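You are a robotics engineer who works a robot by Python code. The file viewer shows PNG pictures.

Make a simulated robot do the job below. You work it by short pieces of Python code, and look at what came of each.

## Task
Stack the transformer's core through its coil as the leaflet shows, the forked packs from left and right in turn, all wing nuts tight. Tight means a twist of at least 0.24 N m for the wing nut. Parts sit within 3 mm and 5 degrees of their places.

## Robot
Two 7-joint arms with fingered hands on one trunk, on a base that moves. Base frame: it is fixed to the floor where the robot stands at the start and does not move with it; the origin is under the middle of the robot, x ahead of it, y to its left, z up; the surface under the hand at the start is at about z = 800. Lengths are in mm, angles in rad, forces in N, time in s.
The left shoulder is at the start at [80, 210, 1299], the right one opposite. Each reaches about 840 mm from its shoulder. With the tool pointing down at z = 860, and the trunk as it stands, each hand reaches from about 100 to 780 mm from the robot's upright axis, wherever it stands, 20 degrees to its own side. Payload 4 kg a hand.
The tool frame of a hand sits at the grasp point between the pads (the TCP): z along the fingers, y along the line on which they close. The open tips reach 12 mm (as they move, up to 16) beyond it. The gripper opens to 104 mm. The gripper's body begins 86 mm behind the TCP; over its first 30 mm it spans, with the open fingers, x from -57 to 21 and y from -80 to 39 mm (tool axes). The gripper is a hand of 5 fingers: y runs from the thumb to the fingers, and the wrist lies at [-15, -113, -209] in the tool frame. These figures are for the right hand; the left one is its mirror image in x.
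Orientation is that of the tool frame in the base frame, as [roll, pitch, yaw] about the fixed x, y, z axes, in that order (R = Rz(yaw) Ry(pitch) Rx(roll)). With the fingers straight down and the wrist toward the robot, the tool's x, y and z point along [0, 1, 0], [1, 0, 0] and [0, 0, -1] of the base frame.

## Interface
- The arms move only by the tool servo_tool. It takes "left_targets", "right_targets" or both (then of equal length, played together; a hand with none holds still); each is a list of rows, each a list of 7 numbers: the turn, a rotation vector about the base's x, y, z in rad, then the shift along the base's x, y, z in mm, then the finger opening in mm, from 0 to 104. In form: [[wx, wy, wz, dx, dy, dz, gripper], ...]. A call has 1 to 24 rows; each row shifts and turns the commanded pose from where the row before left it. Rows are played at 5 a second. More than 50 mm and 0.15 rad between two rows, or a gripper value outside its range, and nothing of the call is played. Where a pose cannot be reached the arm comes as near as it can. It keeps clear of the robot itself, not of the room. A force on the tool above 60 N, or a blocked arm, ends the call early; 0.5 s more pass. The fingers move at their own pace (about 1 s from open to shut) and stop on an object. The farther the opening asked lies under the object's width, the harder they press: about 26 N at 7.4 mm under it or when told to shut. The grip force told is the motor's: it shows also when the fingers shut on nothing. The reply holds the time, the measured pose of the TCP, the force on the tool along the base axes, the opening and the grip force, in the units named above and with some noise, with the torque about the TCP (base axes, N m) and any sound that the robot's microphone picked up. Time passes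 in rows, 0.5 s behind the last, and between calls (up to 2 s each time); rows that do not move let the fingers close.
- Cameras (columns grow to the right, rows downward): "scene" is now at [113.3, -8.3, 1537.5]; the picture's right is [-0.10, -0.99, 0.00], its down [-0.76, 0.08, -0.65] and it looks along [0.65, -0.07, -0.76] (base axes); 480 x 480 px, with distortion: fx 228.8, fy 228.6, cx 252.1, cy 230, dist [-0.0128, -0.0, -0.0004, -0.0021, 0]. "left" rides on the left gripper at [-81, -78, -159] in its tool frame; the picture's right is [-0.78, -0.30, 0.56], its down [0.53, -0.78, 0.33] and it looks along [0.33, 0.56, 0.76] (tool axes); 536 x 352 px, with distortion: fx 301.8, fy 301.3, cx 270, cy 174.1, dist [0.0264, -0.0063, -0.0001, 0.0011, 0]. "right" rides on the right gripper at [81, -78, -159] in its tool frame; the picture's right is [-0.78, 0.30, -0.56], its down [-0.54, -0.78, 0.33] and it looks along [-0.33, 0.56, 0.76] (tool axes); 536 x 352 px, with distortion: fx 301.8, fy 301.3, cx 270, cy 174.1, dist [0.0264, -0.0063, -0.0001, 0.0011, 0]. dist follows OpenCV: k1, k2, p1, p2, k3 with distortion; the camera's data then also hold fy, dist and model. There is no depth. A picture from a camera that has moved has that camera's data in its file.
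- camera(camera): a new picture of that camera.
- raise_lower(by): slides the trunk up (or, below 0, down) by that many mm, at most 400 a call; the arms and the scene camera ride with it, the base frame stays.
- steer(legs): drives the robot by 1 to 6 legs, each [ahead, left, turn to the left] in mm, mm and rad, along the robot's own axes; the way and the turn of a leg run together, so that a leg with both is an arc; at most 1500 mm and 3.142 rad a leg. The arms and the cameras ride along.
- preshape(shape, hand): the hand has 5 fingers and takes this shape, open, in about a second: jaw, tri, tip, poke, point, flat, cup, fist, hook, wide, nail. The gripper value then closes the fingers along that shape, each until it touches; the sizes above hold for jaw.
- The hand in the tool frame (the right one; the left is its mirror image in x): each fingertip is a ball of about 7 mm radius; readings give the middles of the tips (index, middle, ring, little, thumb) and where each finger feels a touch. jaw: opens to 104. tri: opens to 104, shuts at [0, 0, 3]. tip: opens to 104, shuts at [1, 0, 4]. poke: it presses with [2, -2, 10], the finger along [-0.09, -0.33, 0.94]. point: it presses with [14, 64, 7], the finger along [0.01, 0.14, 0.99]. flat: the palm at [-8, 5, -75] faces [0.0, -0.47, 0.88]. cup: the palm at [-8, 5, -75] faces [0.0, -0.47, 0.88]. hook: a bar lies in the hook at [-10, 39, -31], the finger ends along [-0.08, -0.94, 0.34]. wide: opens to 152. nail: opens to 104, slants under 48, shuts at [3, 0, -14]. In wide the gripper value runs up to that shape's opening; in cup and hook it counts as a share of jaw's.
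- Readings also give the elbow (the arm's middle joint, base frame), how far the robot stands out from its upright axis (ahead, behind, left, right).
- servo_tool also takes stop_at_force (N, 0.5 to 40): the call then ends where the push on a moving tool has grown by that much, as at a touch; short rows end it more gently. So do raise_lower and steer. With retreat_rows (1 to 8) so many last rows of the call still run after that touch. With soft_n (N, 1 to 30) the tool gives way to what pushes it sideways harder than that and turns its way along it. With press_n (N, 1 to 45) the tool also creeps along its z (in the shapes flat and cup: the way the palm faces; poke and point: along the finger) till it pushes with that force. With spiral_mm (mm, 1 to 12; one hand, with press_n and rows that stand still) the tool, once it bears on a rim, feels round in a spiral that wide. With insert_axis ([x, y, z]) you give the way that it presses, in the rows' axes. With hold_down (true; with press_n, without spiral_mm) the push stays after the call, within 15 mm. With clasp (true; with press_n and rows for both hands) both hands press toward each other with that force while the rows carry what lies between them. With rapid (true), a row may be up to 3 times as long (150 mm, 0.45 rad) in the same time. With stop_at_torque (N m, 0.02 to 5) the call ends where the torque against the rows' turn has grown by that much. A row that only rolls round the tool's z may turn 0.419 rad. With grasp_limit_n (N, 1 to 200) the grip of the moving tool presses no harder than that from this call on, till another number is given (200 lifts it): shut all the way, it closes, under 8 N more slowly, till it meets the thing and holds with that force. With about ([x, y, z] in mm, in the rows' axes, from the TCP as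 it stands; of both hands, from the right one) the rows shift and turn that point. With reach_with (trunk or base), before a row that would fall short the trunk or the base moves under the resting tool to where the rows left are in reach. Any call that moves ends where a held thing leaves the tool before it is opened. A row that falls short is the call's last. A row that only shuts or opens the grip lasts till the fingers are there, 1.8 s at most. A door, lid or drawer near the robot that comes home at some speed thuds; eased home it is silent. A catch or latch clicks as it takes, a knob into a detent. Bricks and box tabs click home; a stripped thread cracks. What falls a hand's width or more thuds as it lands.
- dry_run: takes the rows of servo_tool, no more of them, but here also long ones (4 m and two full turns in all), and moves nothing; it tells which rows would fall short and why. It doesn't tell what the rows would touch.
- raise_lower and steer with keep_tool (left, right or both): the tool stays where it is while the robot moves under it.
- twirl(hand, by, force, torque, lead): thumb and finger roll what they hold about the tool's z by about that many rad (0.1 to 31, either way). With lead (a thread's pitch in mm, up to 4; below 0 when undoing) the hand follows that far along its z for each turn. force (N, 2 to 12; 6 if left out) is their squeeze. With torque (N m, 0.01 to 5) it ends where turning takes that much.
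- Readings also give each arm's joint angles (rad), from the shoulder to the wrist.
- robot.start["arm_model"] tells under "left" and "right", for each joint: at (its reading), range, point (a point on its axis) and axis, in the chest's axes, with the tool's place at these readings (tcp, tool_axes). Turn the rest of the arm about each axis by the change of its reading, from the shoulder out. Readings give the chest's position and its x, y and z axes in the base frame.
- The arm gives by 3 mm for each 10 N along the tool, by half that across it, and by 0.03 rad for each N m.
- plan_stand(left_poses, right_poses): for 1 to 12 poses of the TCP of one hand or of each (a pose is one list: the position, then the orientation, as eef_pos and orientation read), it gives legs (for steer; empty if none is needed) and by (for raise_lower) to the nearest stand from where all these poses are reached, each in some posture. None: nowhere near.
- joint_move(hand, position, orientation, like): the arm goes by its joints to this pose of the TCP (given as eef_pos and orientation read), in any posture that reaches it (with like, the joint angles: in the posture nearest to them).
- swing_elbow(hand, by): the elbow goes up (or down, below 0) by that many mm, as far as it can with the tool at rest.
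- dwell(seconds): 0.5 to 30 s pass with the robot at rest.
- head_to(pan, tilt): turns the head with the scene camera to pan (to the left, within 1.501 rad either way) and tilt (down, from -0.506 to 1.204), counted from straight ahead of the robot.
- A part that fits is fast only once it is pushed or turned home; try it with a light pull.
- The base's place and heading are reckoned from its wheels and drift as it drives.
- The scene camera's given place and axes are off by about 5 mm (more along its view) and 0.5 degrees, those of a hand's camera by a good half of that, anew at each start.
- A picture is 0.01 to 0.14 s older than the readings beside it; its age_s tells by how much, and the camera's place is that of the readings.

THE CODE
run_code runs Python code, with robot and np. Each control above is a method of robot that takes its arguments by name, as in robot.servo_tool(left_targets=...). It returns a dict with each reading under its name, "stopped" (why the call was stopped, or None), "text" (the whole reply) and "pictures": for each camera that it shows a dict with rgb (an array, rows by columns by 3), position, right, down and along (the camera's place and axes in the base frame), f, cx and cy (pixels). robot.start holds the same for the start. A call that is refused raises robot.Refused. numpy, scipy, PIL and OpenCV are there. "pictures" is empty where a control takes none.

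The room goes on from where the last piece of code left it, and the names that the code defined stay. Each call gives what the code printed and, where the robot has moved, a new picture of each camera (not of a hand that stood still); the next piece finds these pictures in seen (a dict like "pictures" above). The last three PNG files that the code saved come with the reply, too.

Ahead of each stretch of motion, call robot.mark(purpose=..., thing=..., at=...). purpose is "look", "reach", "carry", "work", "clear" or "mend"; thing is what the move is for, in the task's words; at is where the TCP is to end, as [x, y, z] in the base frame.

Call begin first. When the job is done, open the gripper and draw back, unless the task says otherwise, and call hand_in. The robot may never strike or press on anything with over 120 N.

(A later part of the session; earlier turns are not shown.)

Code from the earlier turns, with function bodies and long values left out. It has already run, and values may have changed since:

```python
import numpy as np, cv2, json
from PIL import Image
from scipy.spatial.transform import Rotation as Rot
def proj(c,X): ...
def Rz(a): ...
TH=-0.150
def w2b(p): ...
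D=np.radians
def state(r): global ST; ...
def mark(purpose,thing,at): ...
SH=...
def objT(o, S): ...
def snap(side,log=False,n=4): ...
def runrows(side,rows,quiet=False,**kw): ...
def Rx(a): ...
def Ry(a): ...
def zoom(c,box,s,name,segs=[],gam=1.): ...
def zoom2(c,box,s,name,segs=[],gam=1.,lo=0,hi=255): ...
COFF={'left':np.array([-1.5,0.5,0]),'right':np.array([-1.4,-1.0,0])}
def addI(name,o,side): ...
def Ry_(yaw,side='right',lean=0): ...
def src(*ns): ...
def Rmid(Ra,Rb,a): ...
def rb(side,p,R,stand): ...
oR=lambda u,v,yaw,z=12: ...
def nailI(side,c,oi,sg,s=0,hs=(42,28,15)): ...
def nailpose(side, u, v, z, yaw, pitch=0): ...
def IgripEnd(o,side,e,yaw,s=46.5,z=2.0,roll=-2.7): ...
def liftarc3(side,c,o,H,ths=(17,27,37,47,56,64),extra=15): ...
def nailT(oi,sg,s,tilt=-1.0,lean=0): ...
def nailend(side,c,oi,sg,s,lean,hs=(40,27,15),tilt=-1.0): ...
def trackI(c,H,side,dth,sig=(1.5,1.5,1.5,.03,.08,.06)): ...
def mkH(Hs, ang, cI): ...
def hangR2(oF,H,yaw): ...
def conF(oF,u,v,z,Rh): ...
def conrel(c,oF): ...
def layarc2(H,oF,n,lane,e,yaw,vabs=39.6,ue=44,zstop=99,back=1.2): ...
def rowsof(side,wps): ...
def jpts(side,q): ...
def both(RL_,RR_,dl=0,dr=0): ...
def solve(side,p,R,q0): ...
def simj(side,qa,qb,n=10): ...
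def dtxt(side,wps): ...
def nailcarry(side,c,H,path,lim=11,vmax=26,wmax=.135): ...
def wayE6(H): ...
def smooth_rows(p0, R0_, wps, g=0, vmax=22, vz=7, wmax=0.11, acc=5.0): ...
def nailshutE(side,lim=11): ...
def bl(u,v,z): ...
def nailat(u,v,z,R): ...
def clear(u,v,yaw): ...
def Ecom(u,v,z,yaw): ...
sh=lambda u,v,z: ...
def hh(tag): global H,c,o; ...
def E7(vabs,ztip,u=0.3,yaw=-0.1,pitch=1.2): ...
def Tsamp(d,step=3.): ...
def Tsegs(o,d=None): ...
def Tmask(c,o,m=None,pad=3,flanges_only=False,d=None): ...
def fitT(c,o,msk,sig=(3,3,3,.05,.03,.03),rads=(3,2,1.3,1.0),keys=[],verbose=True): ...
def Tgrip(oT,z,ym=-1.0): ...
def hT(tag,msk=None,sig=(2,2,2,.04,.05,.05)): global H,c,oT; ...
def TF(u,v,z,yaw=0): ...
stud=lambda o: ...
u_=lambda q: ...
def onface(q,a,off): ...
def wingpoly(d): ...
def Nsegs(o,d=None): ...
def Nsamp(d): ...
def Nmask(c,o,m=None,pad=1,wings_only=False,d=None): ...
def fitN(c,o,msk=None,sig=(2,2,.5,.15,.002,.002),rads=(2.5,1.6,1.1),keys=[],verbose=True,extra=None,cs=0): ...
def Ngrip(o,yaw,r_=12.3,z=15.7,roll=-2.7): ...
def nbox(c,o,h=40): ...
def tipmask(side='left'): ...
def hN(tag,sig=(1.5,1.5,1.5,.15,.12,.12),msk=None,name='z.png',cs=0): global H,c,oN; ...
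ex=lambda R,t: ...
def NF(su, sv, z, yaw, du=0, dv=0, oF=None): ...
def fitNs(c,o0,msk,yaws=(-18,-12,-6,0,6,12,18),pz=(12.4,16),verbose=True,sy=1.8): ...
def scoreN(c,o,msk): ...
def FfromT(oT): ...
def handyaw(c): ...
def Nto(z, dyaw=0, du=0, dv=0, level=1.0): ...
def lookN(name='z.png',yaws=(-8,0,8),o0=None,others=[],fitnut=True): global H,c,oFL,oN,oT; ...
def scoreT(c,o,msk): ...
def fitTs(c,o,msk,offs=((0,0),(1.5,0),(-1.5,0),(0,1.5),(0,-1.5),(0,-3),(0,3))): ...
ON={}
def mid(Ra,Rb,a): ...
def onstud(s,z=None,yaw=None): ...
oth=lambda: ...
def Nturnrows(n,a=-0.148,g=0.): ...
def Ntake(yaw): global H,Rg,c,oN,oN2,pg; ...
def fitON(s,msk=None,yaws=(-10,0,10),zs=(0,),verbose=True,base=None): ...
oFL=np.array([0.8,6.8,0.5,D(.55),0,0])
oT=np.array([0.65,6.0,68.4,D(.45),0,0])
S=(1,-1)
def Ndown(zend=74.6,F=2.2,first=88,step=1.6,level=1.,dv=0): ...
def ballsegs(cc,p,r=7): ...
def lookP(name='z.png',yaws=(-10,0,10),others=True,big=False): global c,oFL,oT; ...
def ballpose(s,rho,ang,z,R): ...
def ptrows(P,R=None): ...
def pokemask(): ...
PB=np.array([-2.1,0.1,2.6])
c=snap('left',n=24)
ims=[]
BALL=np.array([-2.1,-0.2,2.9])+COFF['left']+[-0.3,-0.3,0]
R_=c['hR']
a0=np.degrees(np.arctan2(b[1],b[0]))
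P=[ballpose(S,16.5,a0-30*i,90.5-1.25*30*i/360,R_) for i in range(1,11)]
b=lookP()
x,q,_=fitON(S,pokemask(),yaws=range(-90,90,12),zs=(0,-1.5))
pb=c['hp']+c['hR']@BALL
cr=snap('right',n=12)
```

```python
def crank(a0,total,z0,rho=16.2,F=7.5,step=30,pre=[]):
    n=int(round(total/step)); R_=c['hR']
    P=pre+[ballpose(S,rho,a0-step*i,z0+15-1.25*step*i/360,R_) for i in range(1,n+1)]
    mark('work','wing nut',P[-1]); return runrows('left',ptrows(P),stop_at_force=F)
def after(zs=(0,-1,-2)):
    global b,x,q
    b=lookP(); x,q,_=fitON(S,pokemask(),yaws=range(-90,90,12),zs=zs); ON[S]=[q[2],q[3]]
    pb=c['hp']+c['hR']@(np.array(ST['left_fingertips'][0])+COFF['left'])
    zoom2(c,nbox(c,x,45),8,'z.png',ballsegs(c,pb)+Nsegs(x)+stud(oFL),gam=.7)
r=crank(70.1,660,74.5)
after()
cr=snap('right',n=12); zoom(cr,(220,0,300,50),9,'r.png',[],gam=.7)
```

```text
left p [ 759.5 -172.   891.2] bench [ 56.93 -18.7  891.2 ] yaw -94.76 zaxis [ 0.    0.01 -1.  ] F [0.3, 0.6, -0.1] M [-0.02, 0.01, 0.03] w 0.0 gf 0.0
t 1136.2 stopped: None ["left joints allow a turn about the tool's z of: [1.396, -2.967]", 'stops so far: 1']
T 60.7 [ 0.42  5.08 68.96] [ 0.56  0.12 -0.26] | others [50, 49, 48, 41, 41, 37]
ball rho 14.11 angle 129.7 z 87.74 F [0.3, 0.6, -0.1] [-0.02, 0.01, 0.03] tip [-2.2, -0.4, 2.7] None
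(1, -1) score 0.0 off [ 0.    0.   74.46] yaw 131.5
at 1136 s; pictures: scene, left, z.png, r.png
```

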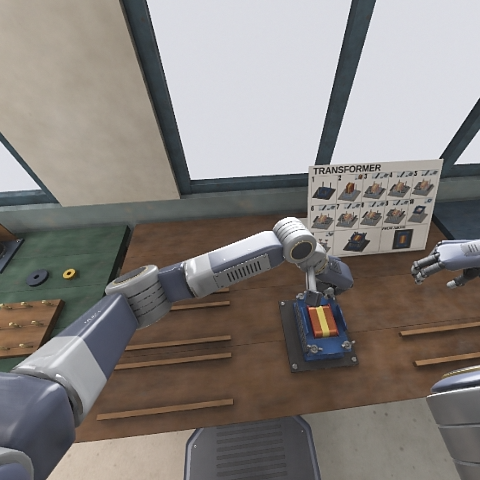

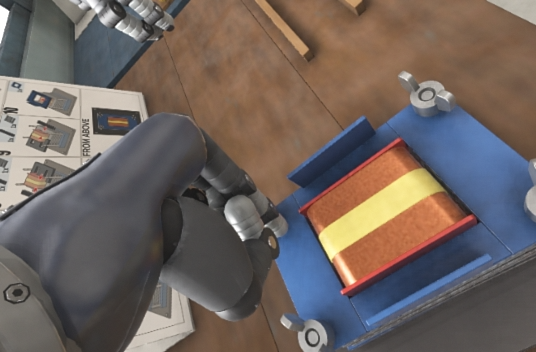

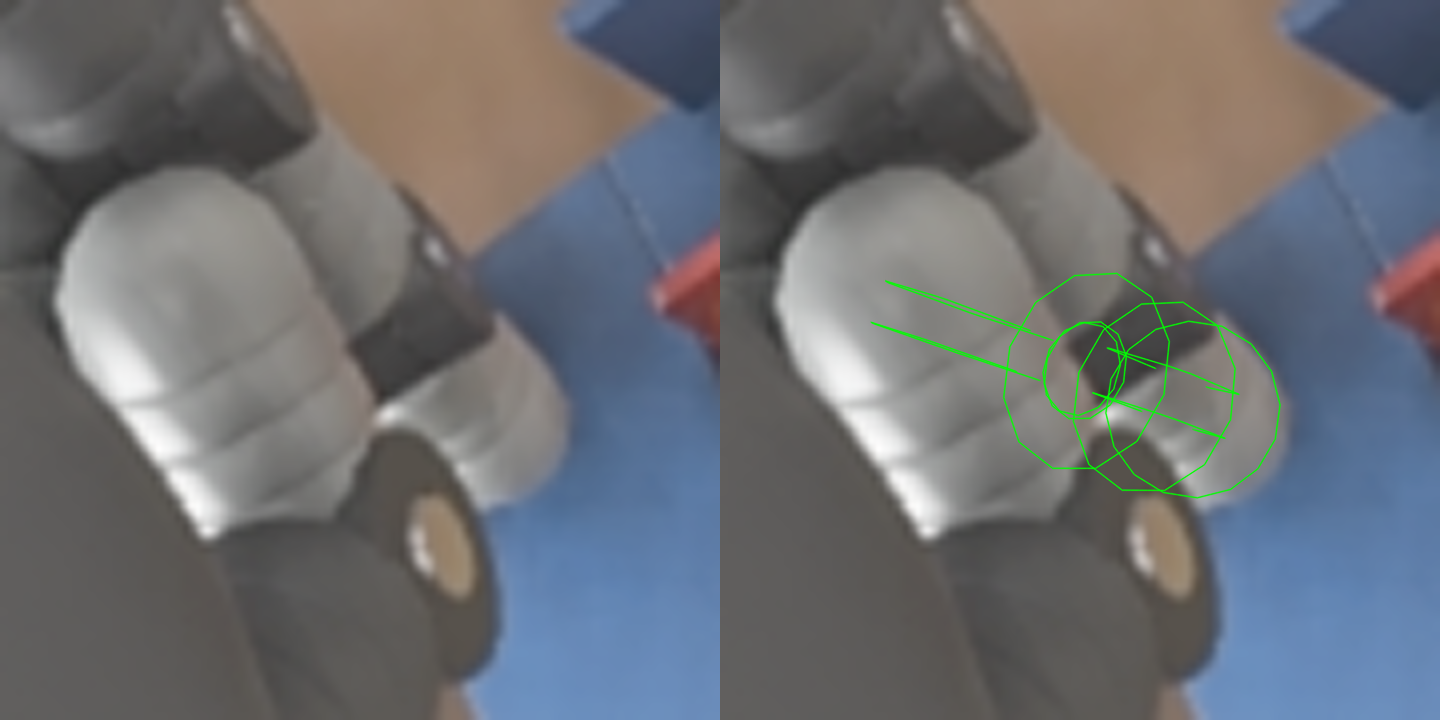

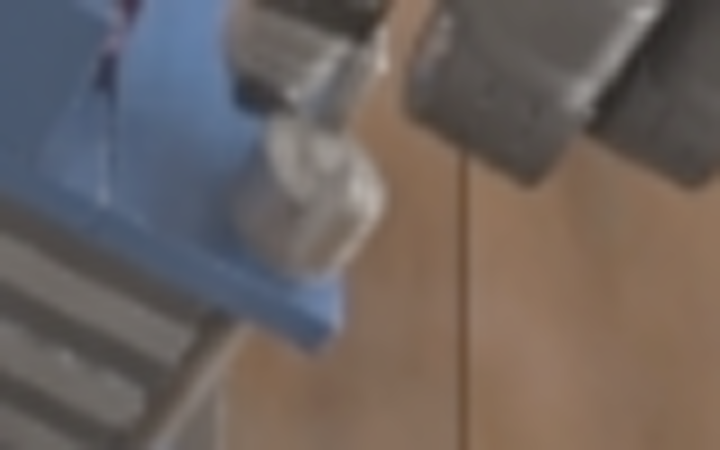

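```python
ON[S]=[72.6,95.]
r=crank(129.7,180,72.8,F=6)
after(zs=(1,0,-1))
cr=snap('right',n=12); zoom(cr,(220,0,300,50),9,'r.png',[],gam=.7)
```

```text
left p [ 775.6 -196.8  892.1] bench [ 76.56 -40.82 892.1 ] yaw -94.76 zaxis [ 0.    0.01 -1.  ] F [2.2, 0.8, -0.3] M [0.0, 0.03, 0.0] w 0.0 gf 0.1
t 1138.7 stopped: None ['left_touch: [[-8.8, 2.9, -3.3], -, -, -, -]', "left joints allow a turn about the tool's z of: [1.047, -2.618]", 'stops so far: 1']
T 49.4 [-1.08  6.49 67.74] [ 0.48 -0.23  0.06] | others [36, 35, 35, 33, 31, 23]
ball rho 15.72 angle -47.2 z 87.67 F [2.2, 0.8, -0.3] [0.0, 0.03, 0.0] tip [-1.9, -0.7, 3.4] [[-8.8, 2.9, -3.3], None, None, None, None]
(1, -1) score 29.6 off [ 0.25 -0.43 72.02] yaw 99.7
at 1139 s; pictures: scene, left, z.png, r.png
```

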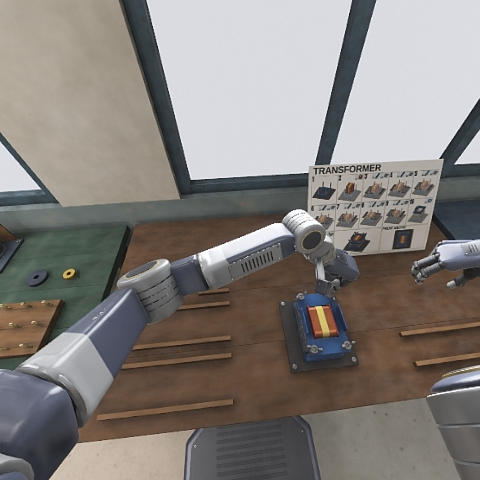

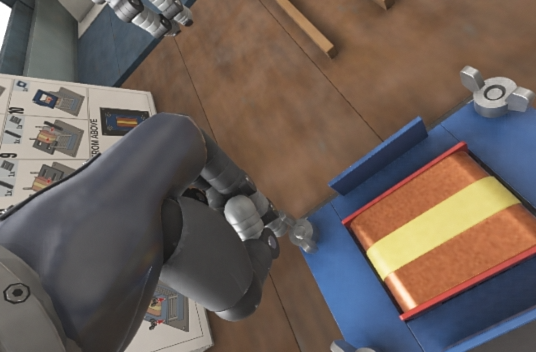

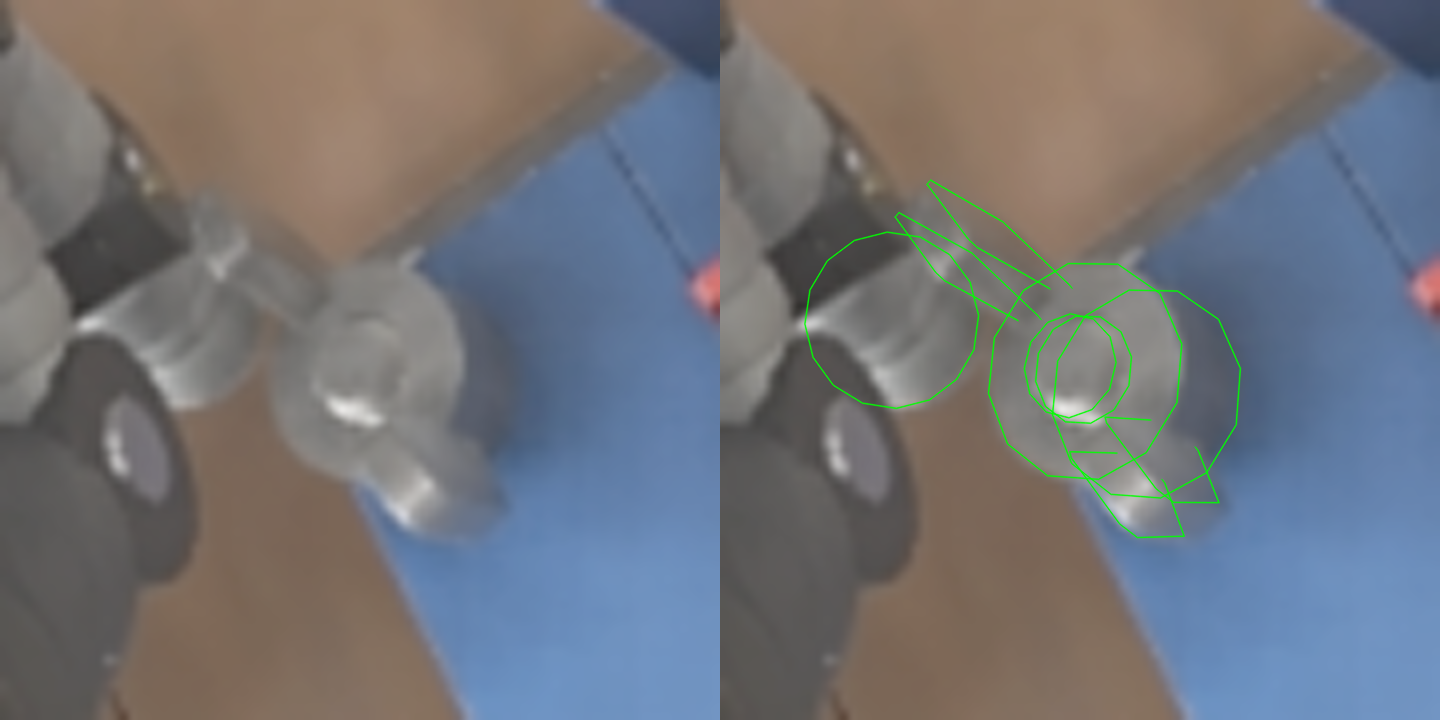

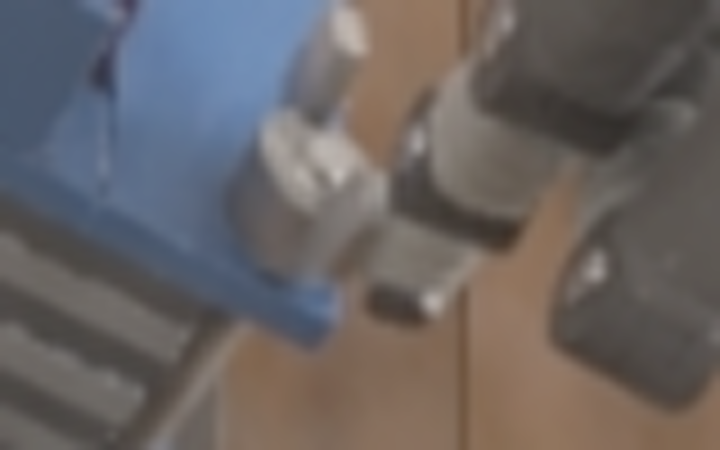

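```python
r=crank(-47.2,120,72.4,F=5,step=20)
after(zs=(1,0,-1))
cr=snap('right',n=12); zoom(cr,(220,0,300,50),9,'r.png',[],gam=.7)
```

```text
left p [ 749.9 -186.6  890.7] bench [ 49.62 -34.57 890.7 ] yaw -94.81 zaxis [ 0.  0. -1.] F [0.1, -0.2, 0.3] M [0.03, 0.02, 0.02] w 0.0 gf 0.1
t 1140.5 stopped: None ["left joints allow a turn about the tool's z of: [1.222, -2.793]", 'stops so far: 1']
T 43.0 [ 0.18  6.45 69.05] [ 0.69  0.03 -0.35] | others [43, 34, 34, 34, 32, 26]
ball rho 17.0 angle -165.5 z 87.68 F [0.1, -0.2, 0.3] [0.03, 0.02, 0.02] tip [-3.3, -0.1, 3.2] None
(1, -1) score 0.0 off [ 0.   -0.   73.02] yaw 9.7
at 1141 s; pictures: scene, left, z.png, r.png
```

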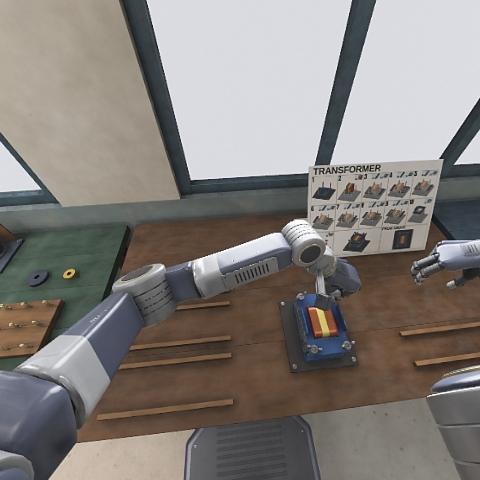

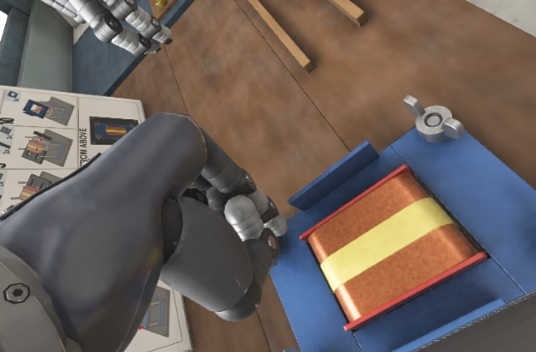

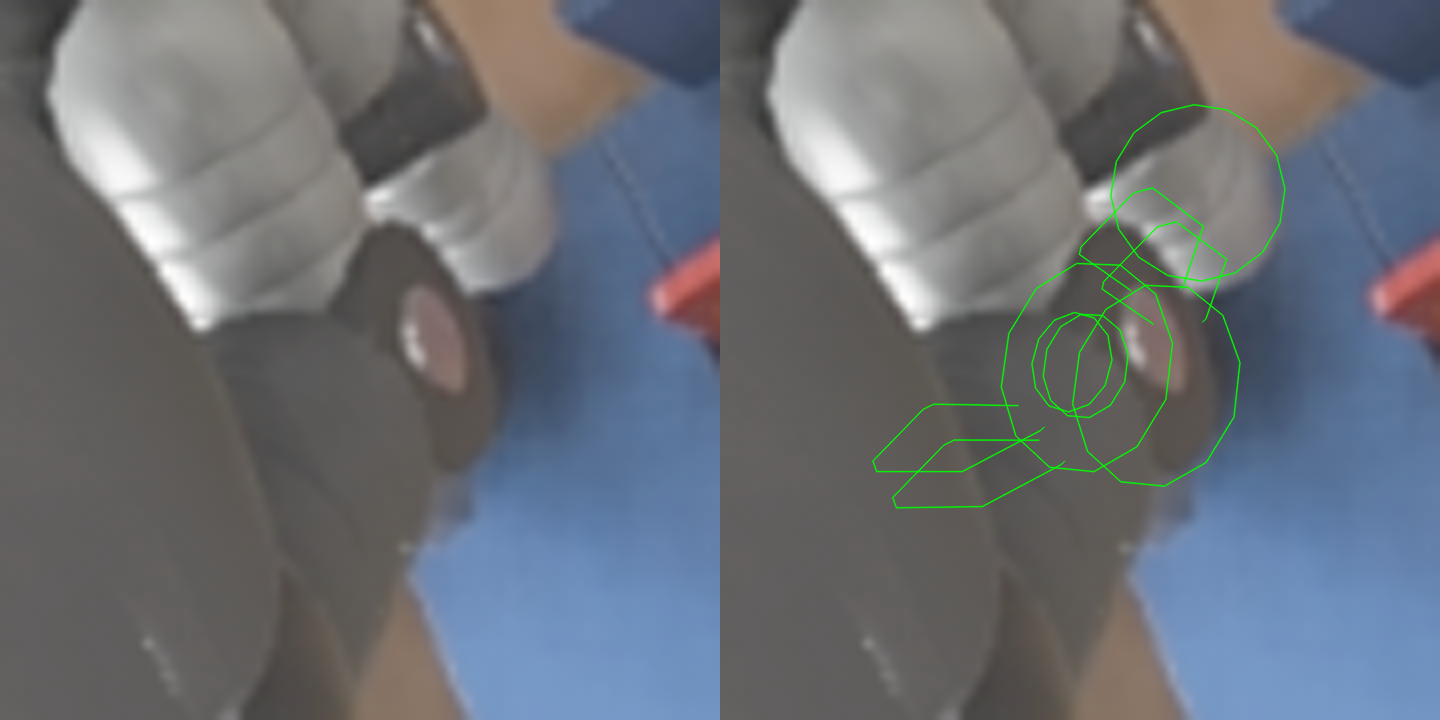

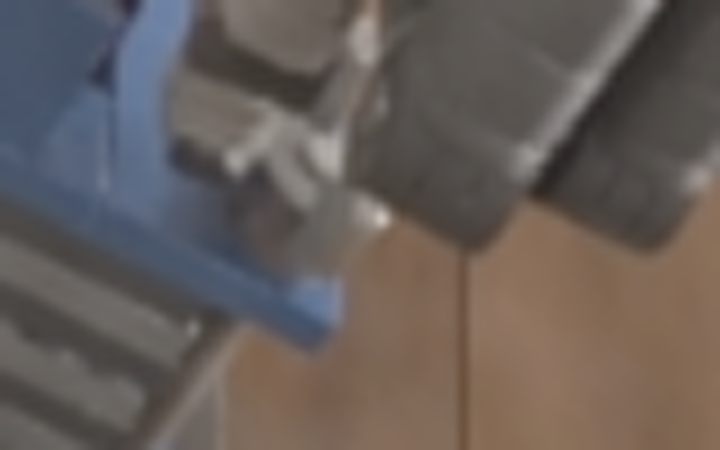

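```python
ON[(1,-1)]=[72.4,99.7]; ON[(1,1)]=[75.6,-63.3]; ON[(-1,-1)]=[75.8,-78.6]; ON[(-1,1)]=[75.8,-110.]
def hop(s,ang,zh=109):
    global S
    S=s; R_=c['hR']; pt=ballpose(s,17,ang,zh,R_); p0=c['hp']; pa=p0.copy(); pa[2]=pt[2]+2
    rows=smooth_rows(p0,R_,[(pa,R_),(pt,R_)],0.,vmax=24,vz=12,acc=9.)
    mark('reach','wing nut',ballpose(s,17,ang,91,R_)); return runrows('left',rows)
r=hop((1,1),-158)
b=lookP()
for s in ON:
    x,q,sc=fitON(s,pokemask(),yaws=(-10,0,10))
zoom(c,(0,0,536,352),2,'l.png',Tsegs(oT)+stud(oFL)+sum([Nsegs(onstud(s)) for s in ON],[]),gam=.8)
```

```text
left p [ 760.1 -112.2  912.2] bench [ 48.59  40.52 912.2 ] yaw -94.81 zaxis [ 0.  0. -1.] F [0.8, -0.3, -0.3] M [0.02, -0.02, 0.0] w 0.0 gf 0.1
t 1142.5 stopped: None ["left joints allow a turn about the tool's z of: [2.443, -3.316]", 'stops so far: 1']
T 41.1 [-0.05  5.87 70.09] [ 0.56 -0.38 -0.01] | others [41, 41, 41, 41, 32, 29]
ball rho 16.9 angle -156.9 z 109.41 F [0.8, -0.3, -0.3] [0.02, -0.02, 0.0] tip [-3.3, -0.1, 3.2] None
(1, 1) score 17.5 off [ 0.35 -0.14 77.02] yaw -64.6
(-1, 1) score 57.1 off [ 0.12 -0.16 75.83] yaw -109.9
(-1, -1) score 46.6 off [ 0.01 -0.25 75.67] yaw -78.3
(1, -1) score 14.9 off [ 0.27  0.05 72.91] yaw 95.9
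at 1143 s; pictures: scene, left, l.png
```

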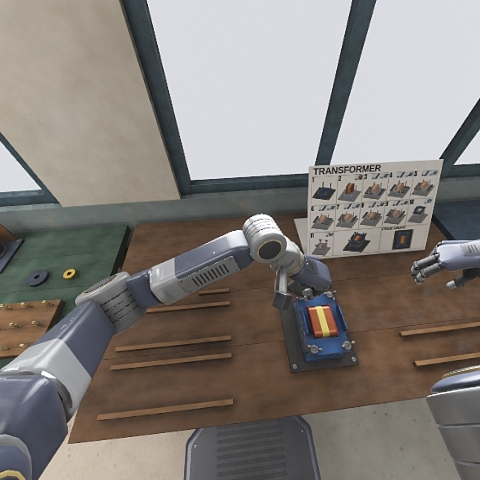

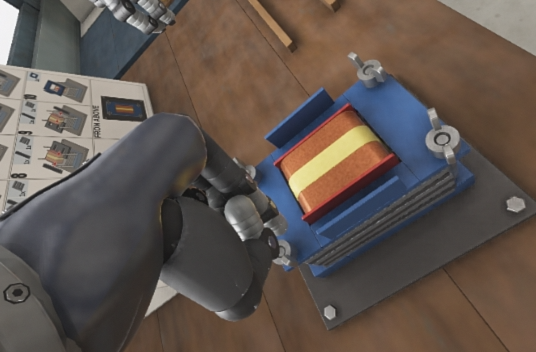

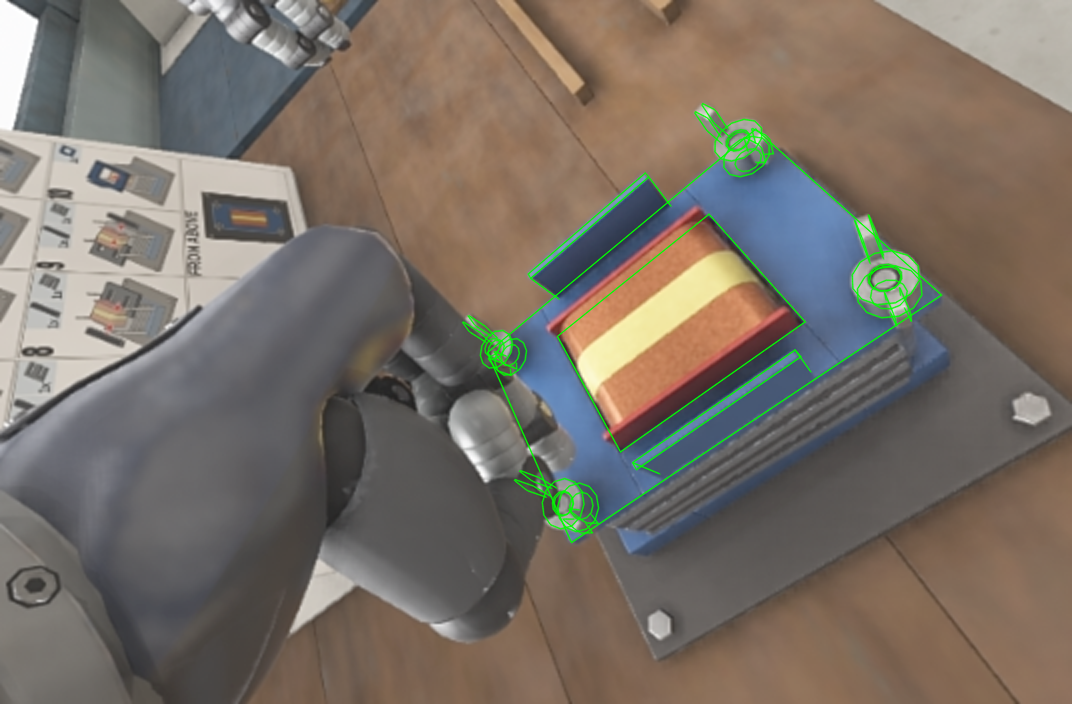

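```python
def spin(a0,aend,z0,F=7.5,rho=16.8):
    R_=c['hR']; n=22; st=(a0-8-aend)/n
    P=[ballpose(S,16.8,a0,98,R_),ballpose(S,16.6,a0-8,z0+15,R_)]+[ballpose(S,rho if i<n else 16.2,a0-8-st*i,z0+15-1.25*max(0,st*i-45)/360,R_) for i in range(1,n+1)]
    print('step',st); mark('work','wing nut',P[-1]); return runrows('left',ptrows(P),stop_at_force=F)
r=spin(-157,-1117,75.6)
ON[S]=[72.5,-60.]
after(zs=(1,0,-1))
```

```text
step 43.27272727272727
left p [ 788.8 -120.2  891.6] bench [ 78.16  36.9  891.6 ] yaw -94.81 zaxis [ 0.    0.01 -1.  ] F [1.3, -0.7, 0.4] M [0.01, -0.04, 0.03] w 0.0 gf 0.0
t 1154.7 stopped: None ['left_touch: [[-6.6, 5.1, 3.4], -, -, -, -]', "left joints allow a turn about the tool's z of: [1.745, -3.491]", 'stops so far: 1']
T 53.2 [ 0.59  5.7  68.35] [ 0.6  -0.17  0.04] | others [53, 53, 53, 53, 36, 36]
ball rho 16.48 angle -38.5 z 87.05 F [1.3, -0.7, 0.4] [0.01, -0.04, 0.03] tip [-1.0, 7.2, 5.2] [[-6.6, 5.1, 3.4], None, None, None, None]
(1, 1) score 29.2 off [ 0.38 -0.56 73.34] yaw -69.4
at 1155 s; pictures: scene, left, z.png
```

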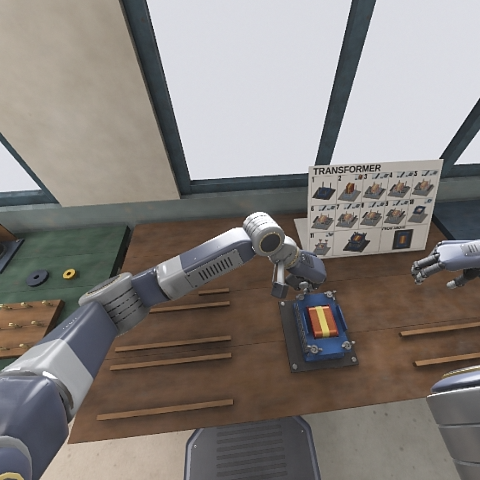

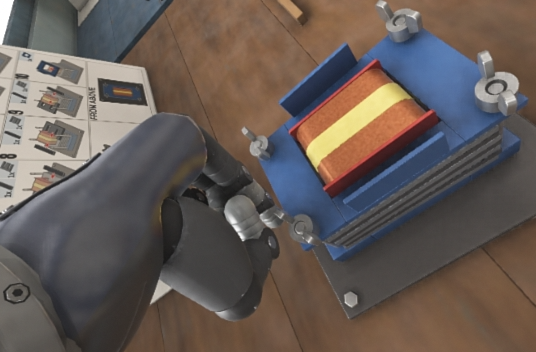

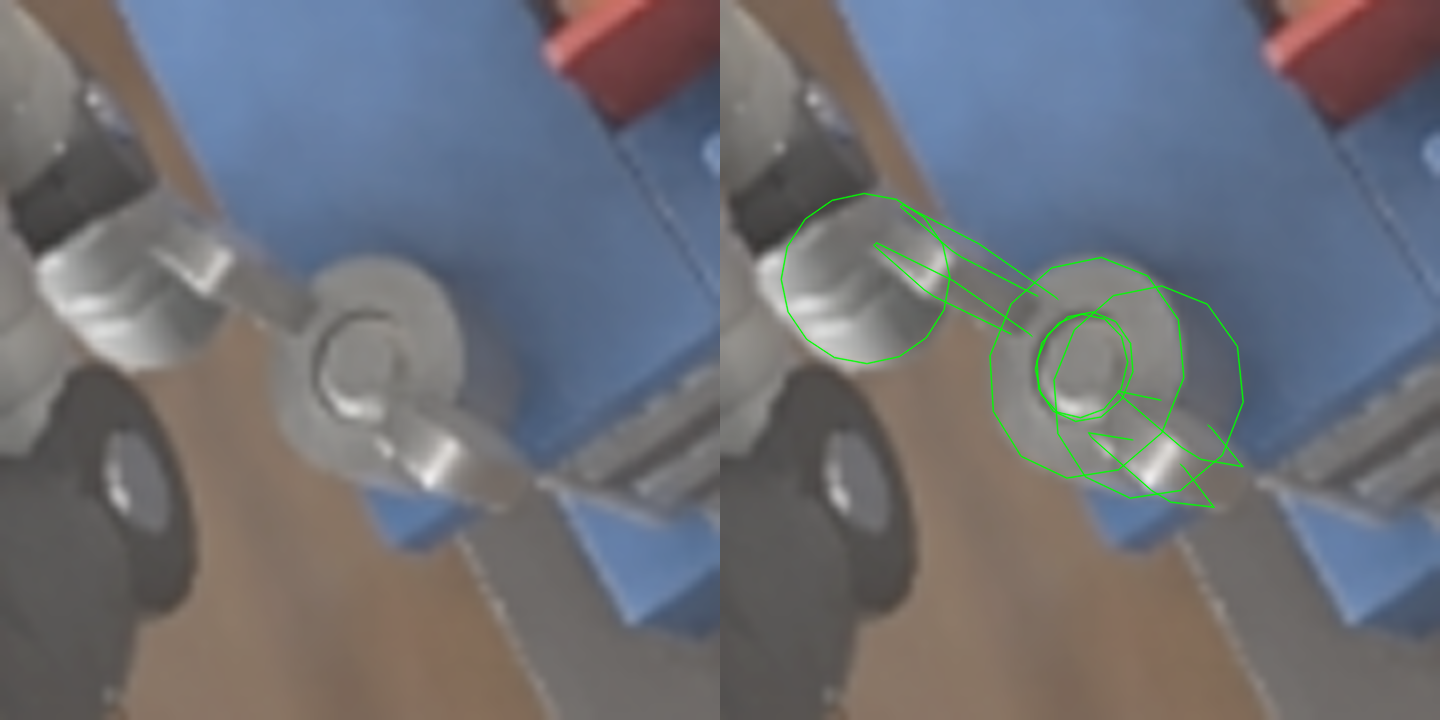

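```python
print(ST['left_fingertips'],ST['left_gripper_width'],ST['left_gripper_force'])
c=snap('left',n=24); ims=[]
for s in [(1,1),(1,-1),(-1,1)]:
    x,q,_=fitON(s,pokemask(),yaws=(-10,0,10),zs=(-1,0,1)); u=proj(c,objT(x,SH)[1]+[0,0,10.5]); h=20; bx=(min(int(u[0])-h,536-2*h),min(int(u[1])-h,352-2*h)); 
    a=np.array(c['rgb'],float)[bx[1]:bx[1]+2*h,bx[0]:bx[0]+2*h]; a=np.clip((a-40)/170,0,1)*255
    ims.append(cv2.resize(a.astype(np.uint8),(480,480),interpolation=cv2.INTER_CUBIC))
Image.fromarray(np.hstack(ims)).save('z.png')
```

```text
[[-1.0, 7.2, 5.2], [8.0, -4.1, -46.8], [24.8, -7.1, -54.9], [37.4, -9.4, -61.2], [-5.6, -3.4, -40.7]] 0.0 0.0
(1, 1) score 28.2 off [ 0.33 -0.5  73.5 ] yaw -69.4
(1, -1) score 47.4 off [-0.03 -0.34 72.65] yaw 93.7
(-1, 1) score 49.9 off [-0.35 -0.26 75.24] yaw -109.4
at 1155 s; pictures: z.png
```

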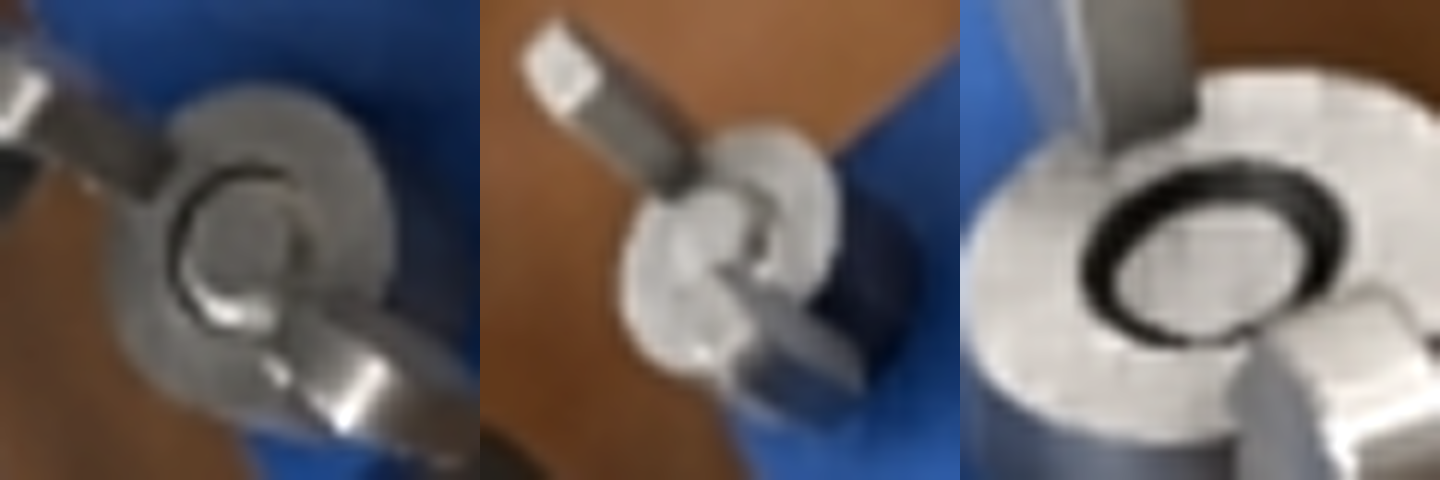

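```python
ON[(1,1)]=[74.8,-69.4]; ON[(1,-1)]=[72.8,93.7]
Rk=Ry_(-95,'left')@Rx(D(-22))
f=Rk@np.array([0.09,-0.33,0.94]); print('finger dir (bench)',(Rz(-TH)@f).round(2))
Rk=Rk@Ry(D(-4)); f=Rk@np.array([0.09,-0.33,0.94]); print((Rz(-TH)@f).round(2))
def ell(s,ang,z,R,au=16.,av=14.,lead=2.):
    RF,tF=objT(oFL,SH); t_=D(ang); return RF@np.array([s[0]*62.15+au*np.cos(t_),s[1]*38+av*np.sin(t_)-lead*np.cos(t_),z])+tF-R@BALL
def wrows(W):
    rows=[]; pp,RR=c['hp'],c['hR']
    for p,R in W: rows.append([*map(float,Rot.from_matrix(R@RR.T).as_rotvec()),*map(float,p-pp),0.]); pp,RR=p,R
    return rows
W=[]
for i in (1,2,3):
    R_=mid(c['hR'],Rk,i/3); W.append((ell(S,-38+12*i,88.2,R_,au=17,lead=2*i/3),R_))
W+=[(ell(S,-2-36*i,88.2-1.25*max(0,36*i-35)/360,Rk),Rk) for i in range(1,22)]
rows=wrows(W); print(robot.dry_run(left_targets=rows)['text'][:400])
for s in ON: print(s,dtxt('left',[(ell(s,0,110,Rk),Rk,0),(ell(s,180,86,Rk),Rk,0)]))
```

```text
finger dir (bench) [ 0.09 -0.05 -1.  ]
[ 0.02 -0.05 -1.  ]
every row is in reach
left fingertips at the last pose, as now bent (base frame): [[786.0, -127.0, 887.0], [806.0, -101.0, 930.0], [823.0, -100.0, 935.0], [836.0, -99.0, 939.0], [790.0, -100.0, 926.0]]
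(1, 1) every row is in reach
(-1, 1) every row is in reach
(-1, -1) every row is in reach
(1, -1) every row is in reach
at 1155 s; pictures: scene
```

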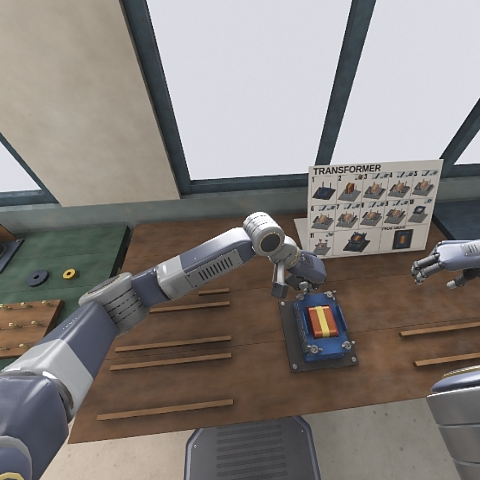

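```python
mark('work','wing nut',W[13][0])
r=runrows('left',rows[:14],stop_at_force=7.5)
def studview(ss,name='a.png'):
    ims=[]
    for s in ss:
        u=proj(c,objT(onstud(s),SH)[1]+[0,0,10.5]); h=20; bx=(int(np.clip(u[0]-h,0,536-2*h)),int(np.clip(u[1]-h,0,352-2*h)))
        a=np.array(c['rgb'],float)[bx[1]:bx[1]+2*h,bx[0]:bx[0]+2*h]; a=np.clip((a-40)/170,0,1)*255
        ims.append(cv2.resize(a.astype(np.uint8),(480,480),interpolation=cv2.INTER_CUBIC))
    Image.fromarray(np.hstack(ims)).save(name)
ON[S]=[73.8,-70.]
after(zs=(1,0,-1)); studview([S,(1,-1)])
```

```text
left p [ 791.1 -118.7  888.9] bench [ 80.21  38.72 888.9 ] yaw -95.32 zaxis [-0.16 -0.35 -0.92] F [1.9, 1.6, 0.4] M [0.02, -0.01, 0.0] w 0.0 gf 0.0
t 1159.9 stopped: None ['left_touch: [[-7.7, 1.5, 2.3], -, -, -, -]', "left joints allow a turn about the tool's z of: [2.269, -3.491]", 'stops so far: 1']
T 38.3 [-0.24  6.03 69.04] [ 0.46 -0.19  0.09] | others [38, 38, 38, 38, 38, 30]
ball rho 17.2 angle -33.3 z 86.32 F [1.9, 1.6, 0.4] [0.02, -0.01, 0.0] tip [-3.0, -2.0, 2.7] [[-7.7, 1.5, 2.3], None, None, None, None]
(1, 1) score 32.5 off [ 0.05 -0.27 73.  ] yaw -58.6
at 1160 s; pictures: scene, left, z.png, a.png
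```

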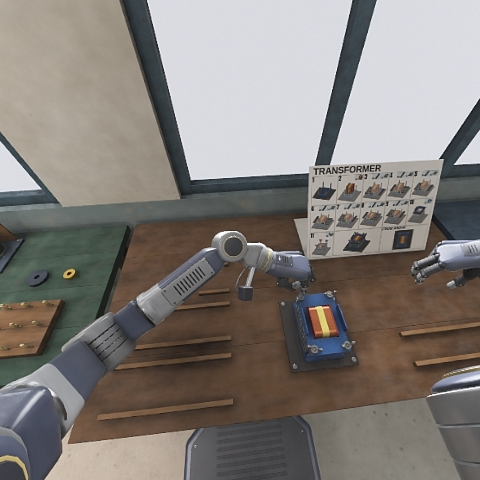

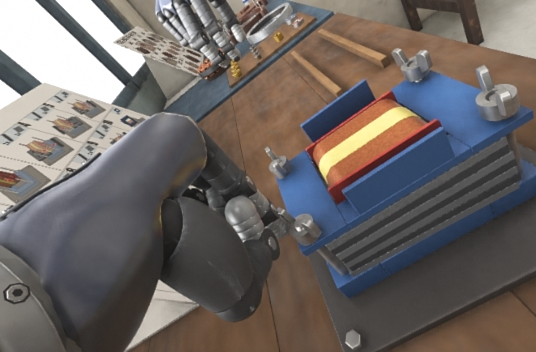

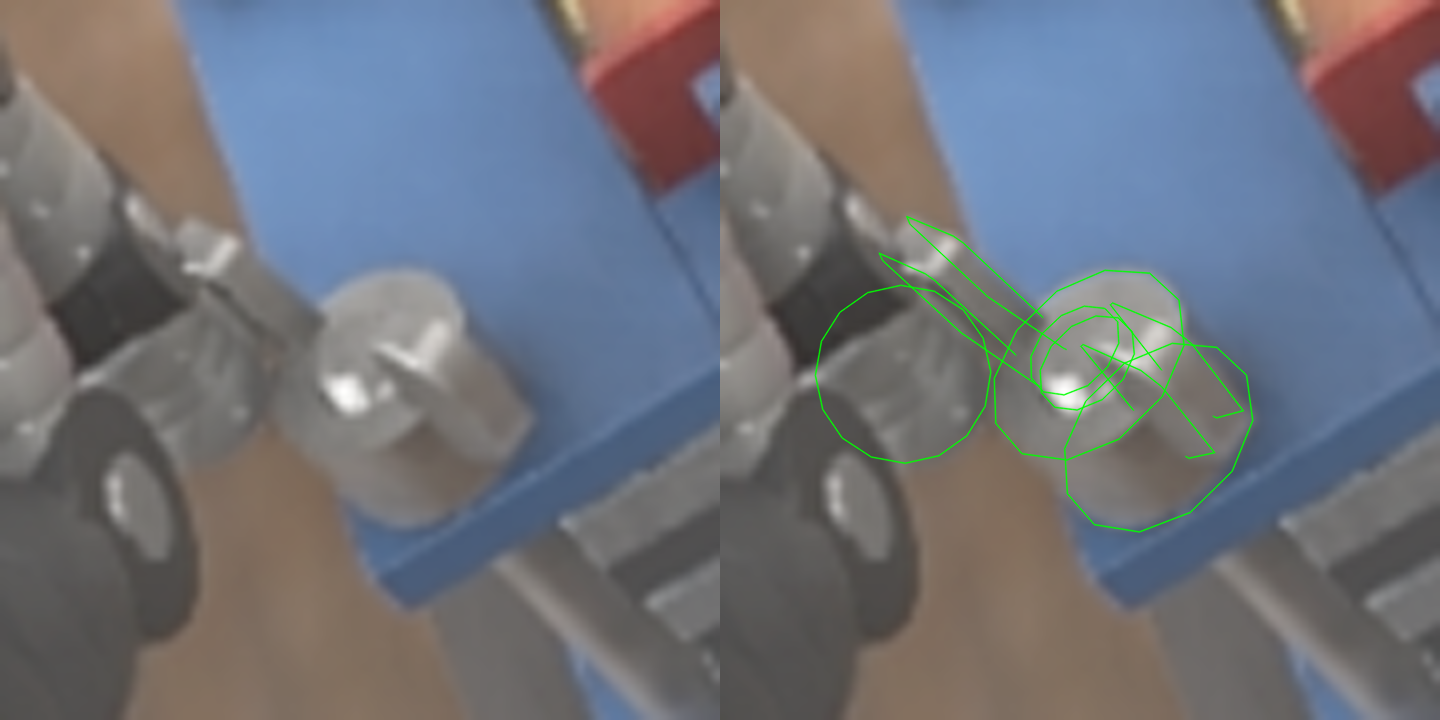

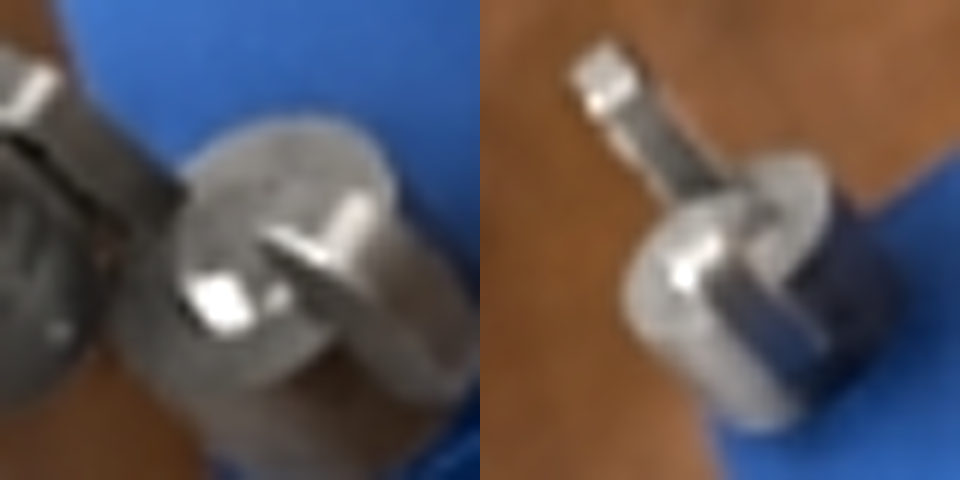

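```python
def crank2(a0,n,z0,st=36,F=5.5,pre=[]):
    W=pre+[(ell(S,a0-st*i,z0+13.3-1.25*st*i/360,Rk),Rk) for i in range(1,n+1)]
    mark('work','wing nut',W[-1][0]); return runrows('left',wrows(W),stop_at_force=F)
r=crank2(-33,9,73.3,st=32)
after(zs=(0,-1)); studview([S,(1,-1)])
```

```text
left p [768.  -94.7 888.4] bench [ 53.79  59.   888.4 ] yaw -95.3 zaxis [-0.16 -0.34 -0.93] F [0.5, 0.1, -0.7] M [-0.03, 0.03, 0.0] w 0.0 gf 0.0
t 1162.9 stopped: stopped in row 8 (left hand): the force on the tool changed by as much as was asked; the commanded pose now lies on the row's line, as far along as the tool got ["left joints allow a turn about the tool's z of: [2.443, -2.443]", 'stops so far: 1', "stopped in row 8 (left hand): the force on the tool changed by as much as was asked; the commanded pose now lies on the row's line, as far along as the tool got"]
T 28.8 [-0.51  5.85 68.3 ] [0.42 0.   0.18] | others [29, 29, 29, 29, 28, 28]
ball rho 15.7 angle 132.9 z 85.26 F [0.5, 0.1, -0.7] [-0.03, 0.03, 0.0] tip [-2.5, -0.3, 2.9] None
(1, 1) score 0.0 off [-0.  0. 73.] yaw -148.6
at 1163 s; pictures: scene, left, z.png, a.png
```

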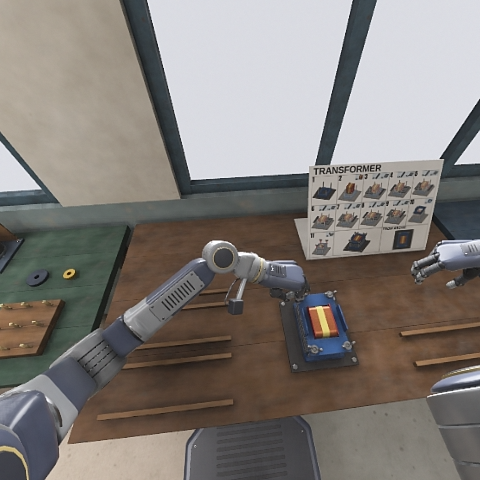

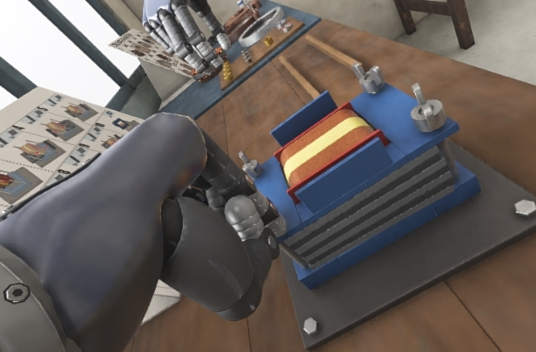

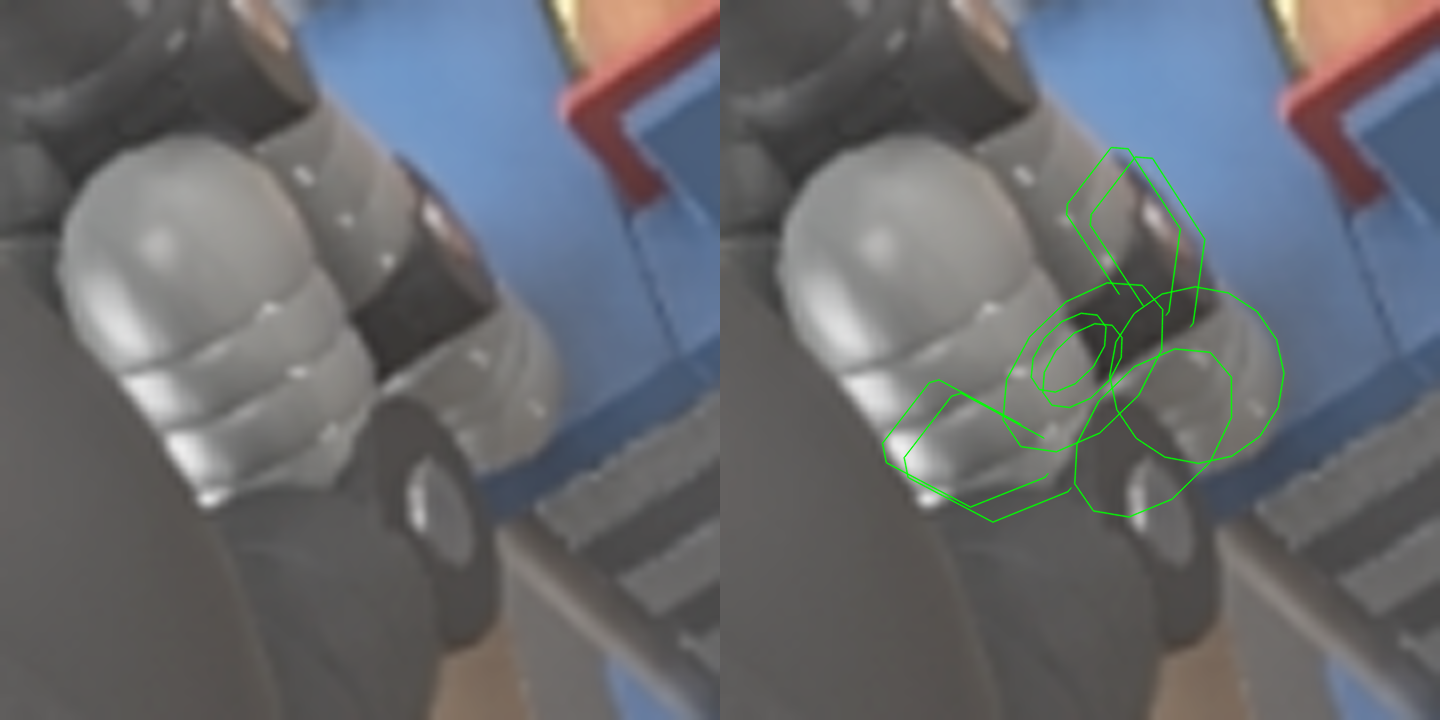

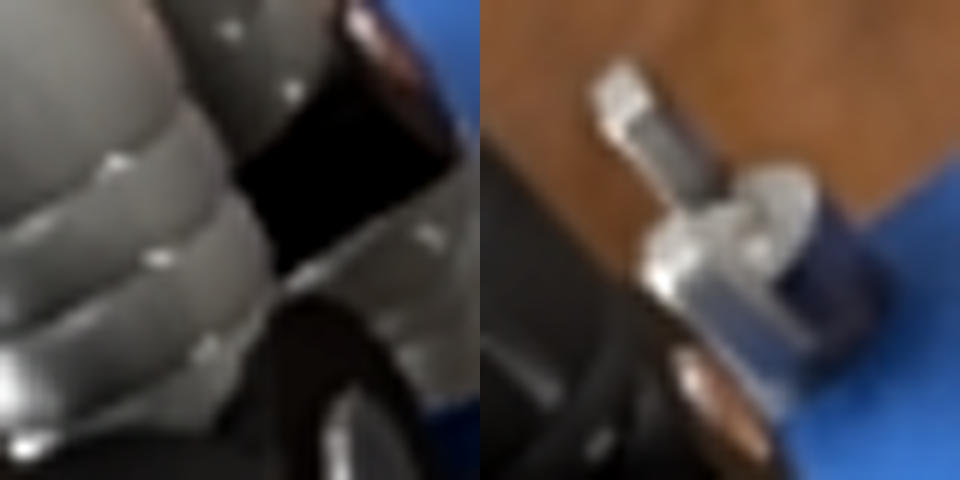

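```python
ON[(1,1)]=[72.6,97.]
def hop(s,ang,zh=108):
    global S
    S=s; pt=ell(s,ang,zh,Rk); p0=c['hp']; pa=p0.copy(); pa[2]=pt[2]+3
    rows=smooth_rows(p0,c['hR'],[(pa,Rk),(pt,Rk)],0.,vmax=26,vz=12,acc=10.)
    print(np.array([w2b(p) for p in p0+np.cumsum(np.array(rows)[:,3:6],0)]).round(0).tolist())
    mark('reach','wing nut',ell(s,ang,89,Rk)); return runrows('left',rows)
r=hop((-1,1),-22)
b=lookP()
for s in ON:
    x,q,sc=fitON(s,pokemask(),yaws=(-10,0,10))
zoom(c,(0,0,536,352),2,'l.png',Tsegs(oT)+stud(oFL)+sum([Nsegs(onstud(s)) for s in ON],[]),gam=.8)
```

```text
[[55.0, 57.0, 891.0], [55.0, 57.0, 898.0], [51.0, 57.0, 907.0], [40.0, 54.0, 912.0], [22.0, 51.0, 913.0], [0.0, 46.0, 912.0], [-22.0, 42.0, 912.0], [-36.0, 39.0, 911.0], [-44.0, 38.0, 911.0]]
left p [667.8 -98.7 912.4] bench [-44.69  40.07 912.4 ] yaw -95.22 zaxis [-0.16 -0.35 -0.92] F [0.0, 0.3, 0.4] M [0.01, 0.03, -0.01] w 0.0 gf 0.0
t 1165.0 stopped: None ["left joints allow a turn about the tool's z of: [3.142, -2.094]", 'stops so far: 1']
T 20.1 [-0.64  7.26 69.3 ] [ 0.57 -0.13  0.  ] | others [20, 19, 19, 19, 19, 11]
ball rho 15.63 angle -26.7 z 107.57 F [0.0, 0.3, 0.4] [0.01, 0.03, -0.01] tip [-2.5, 0.7, 3.8] None
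(1, 1) score 38.0 off [-0.1  -0.18 72.17] yaw 99.5
(-1, 1) score 44.6 off [ 0.09 -0.2  76.06] yaw -110.1
(-1, -1) score 48.3 off [-0.03 -0.08 75.88] yaw -78.9
(1, -1) score 0.0 off [ 0.  -0.  72.8] yaw 83.7
at 1165 s; pictures: scene, left, l.png
```

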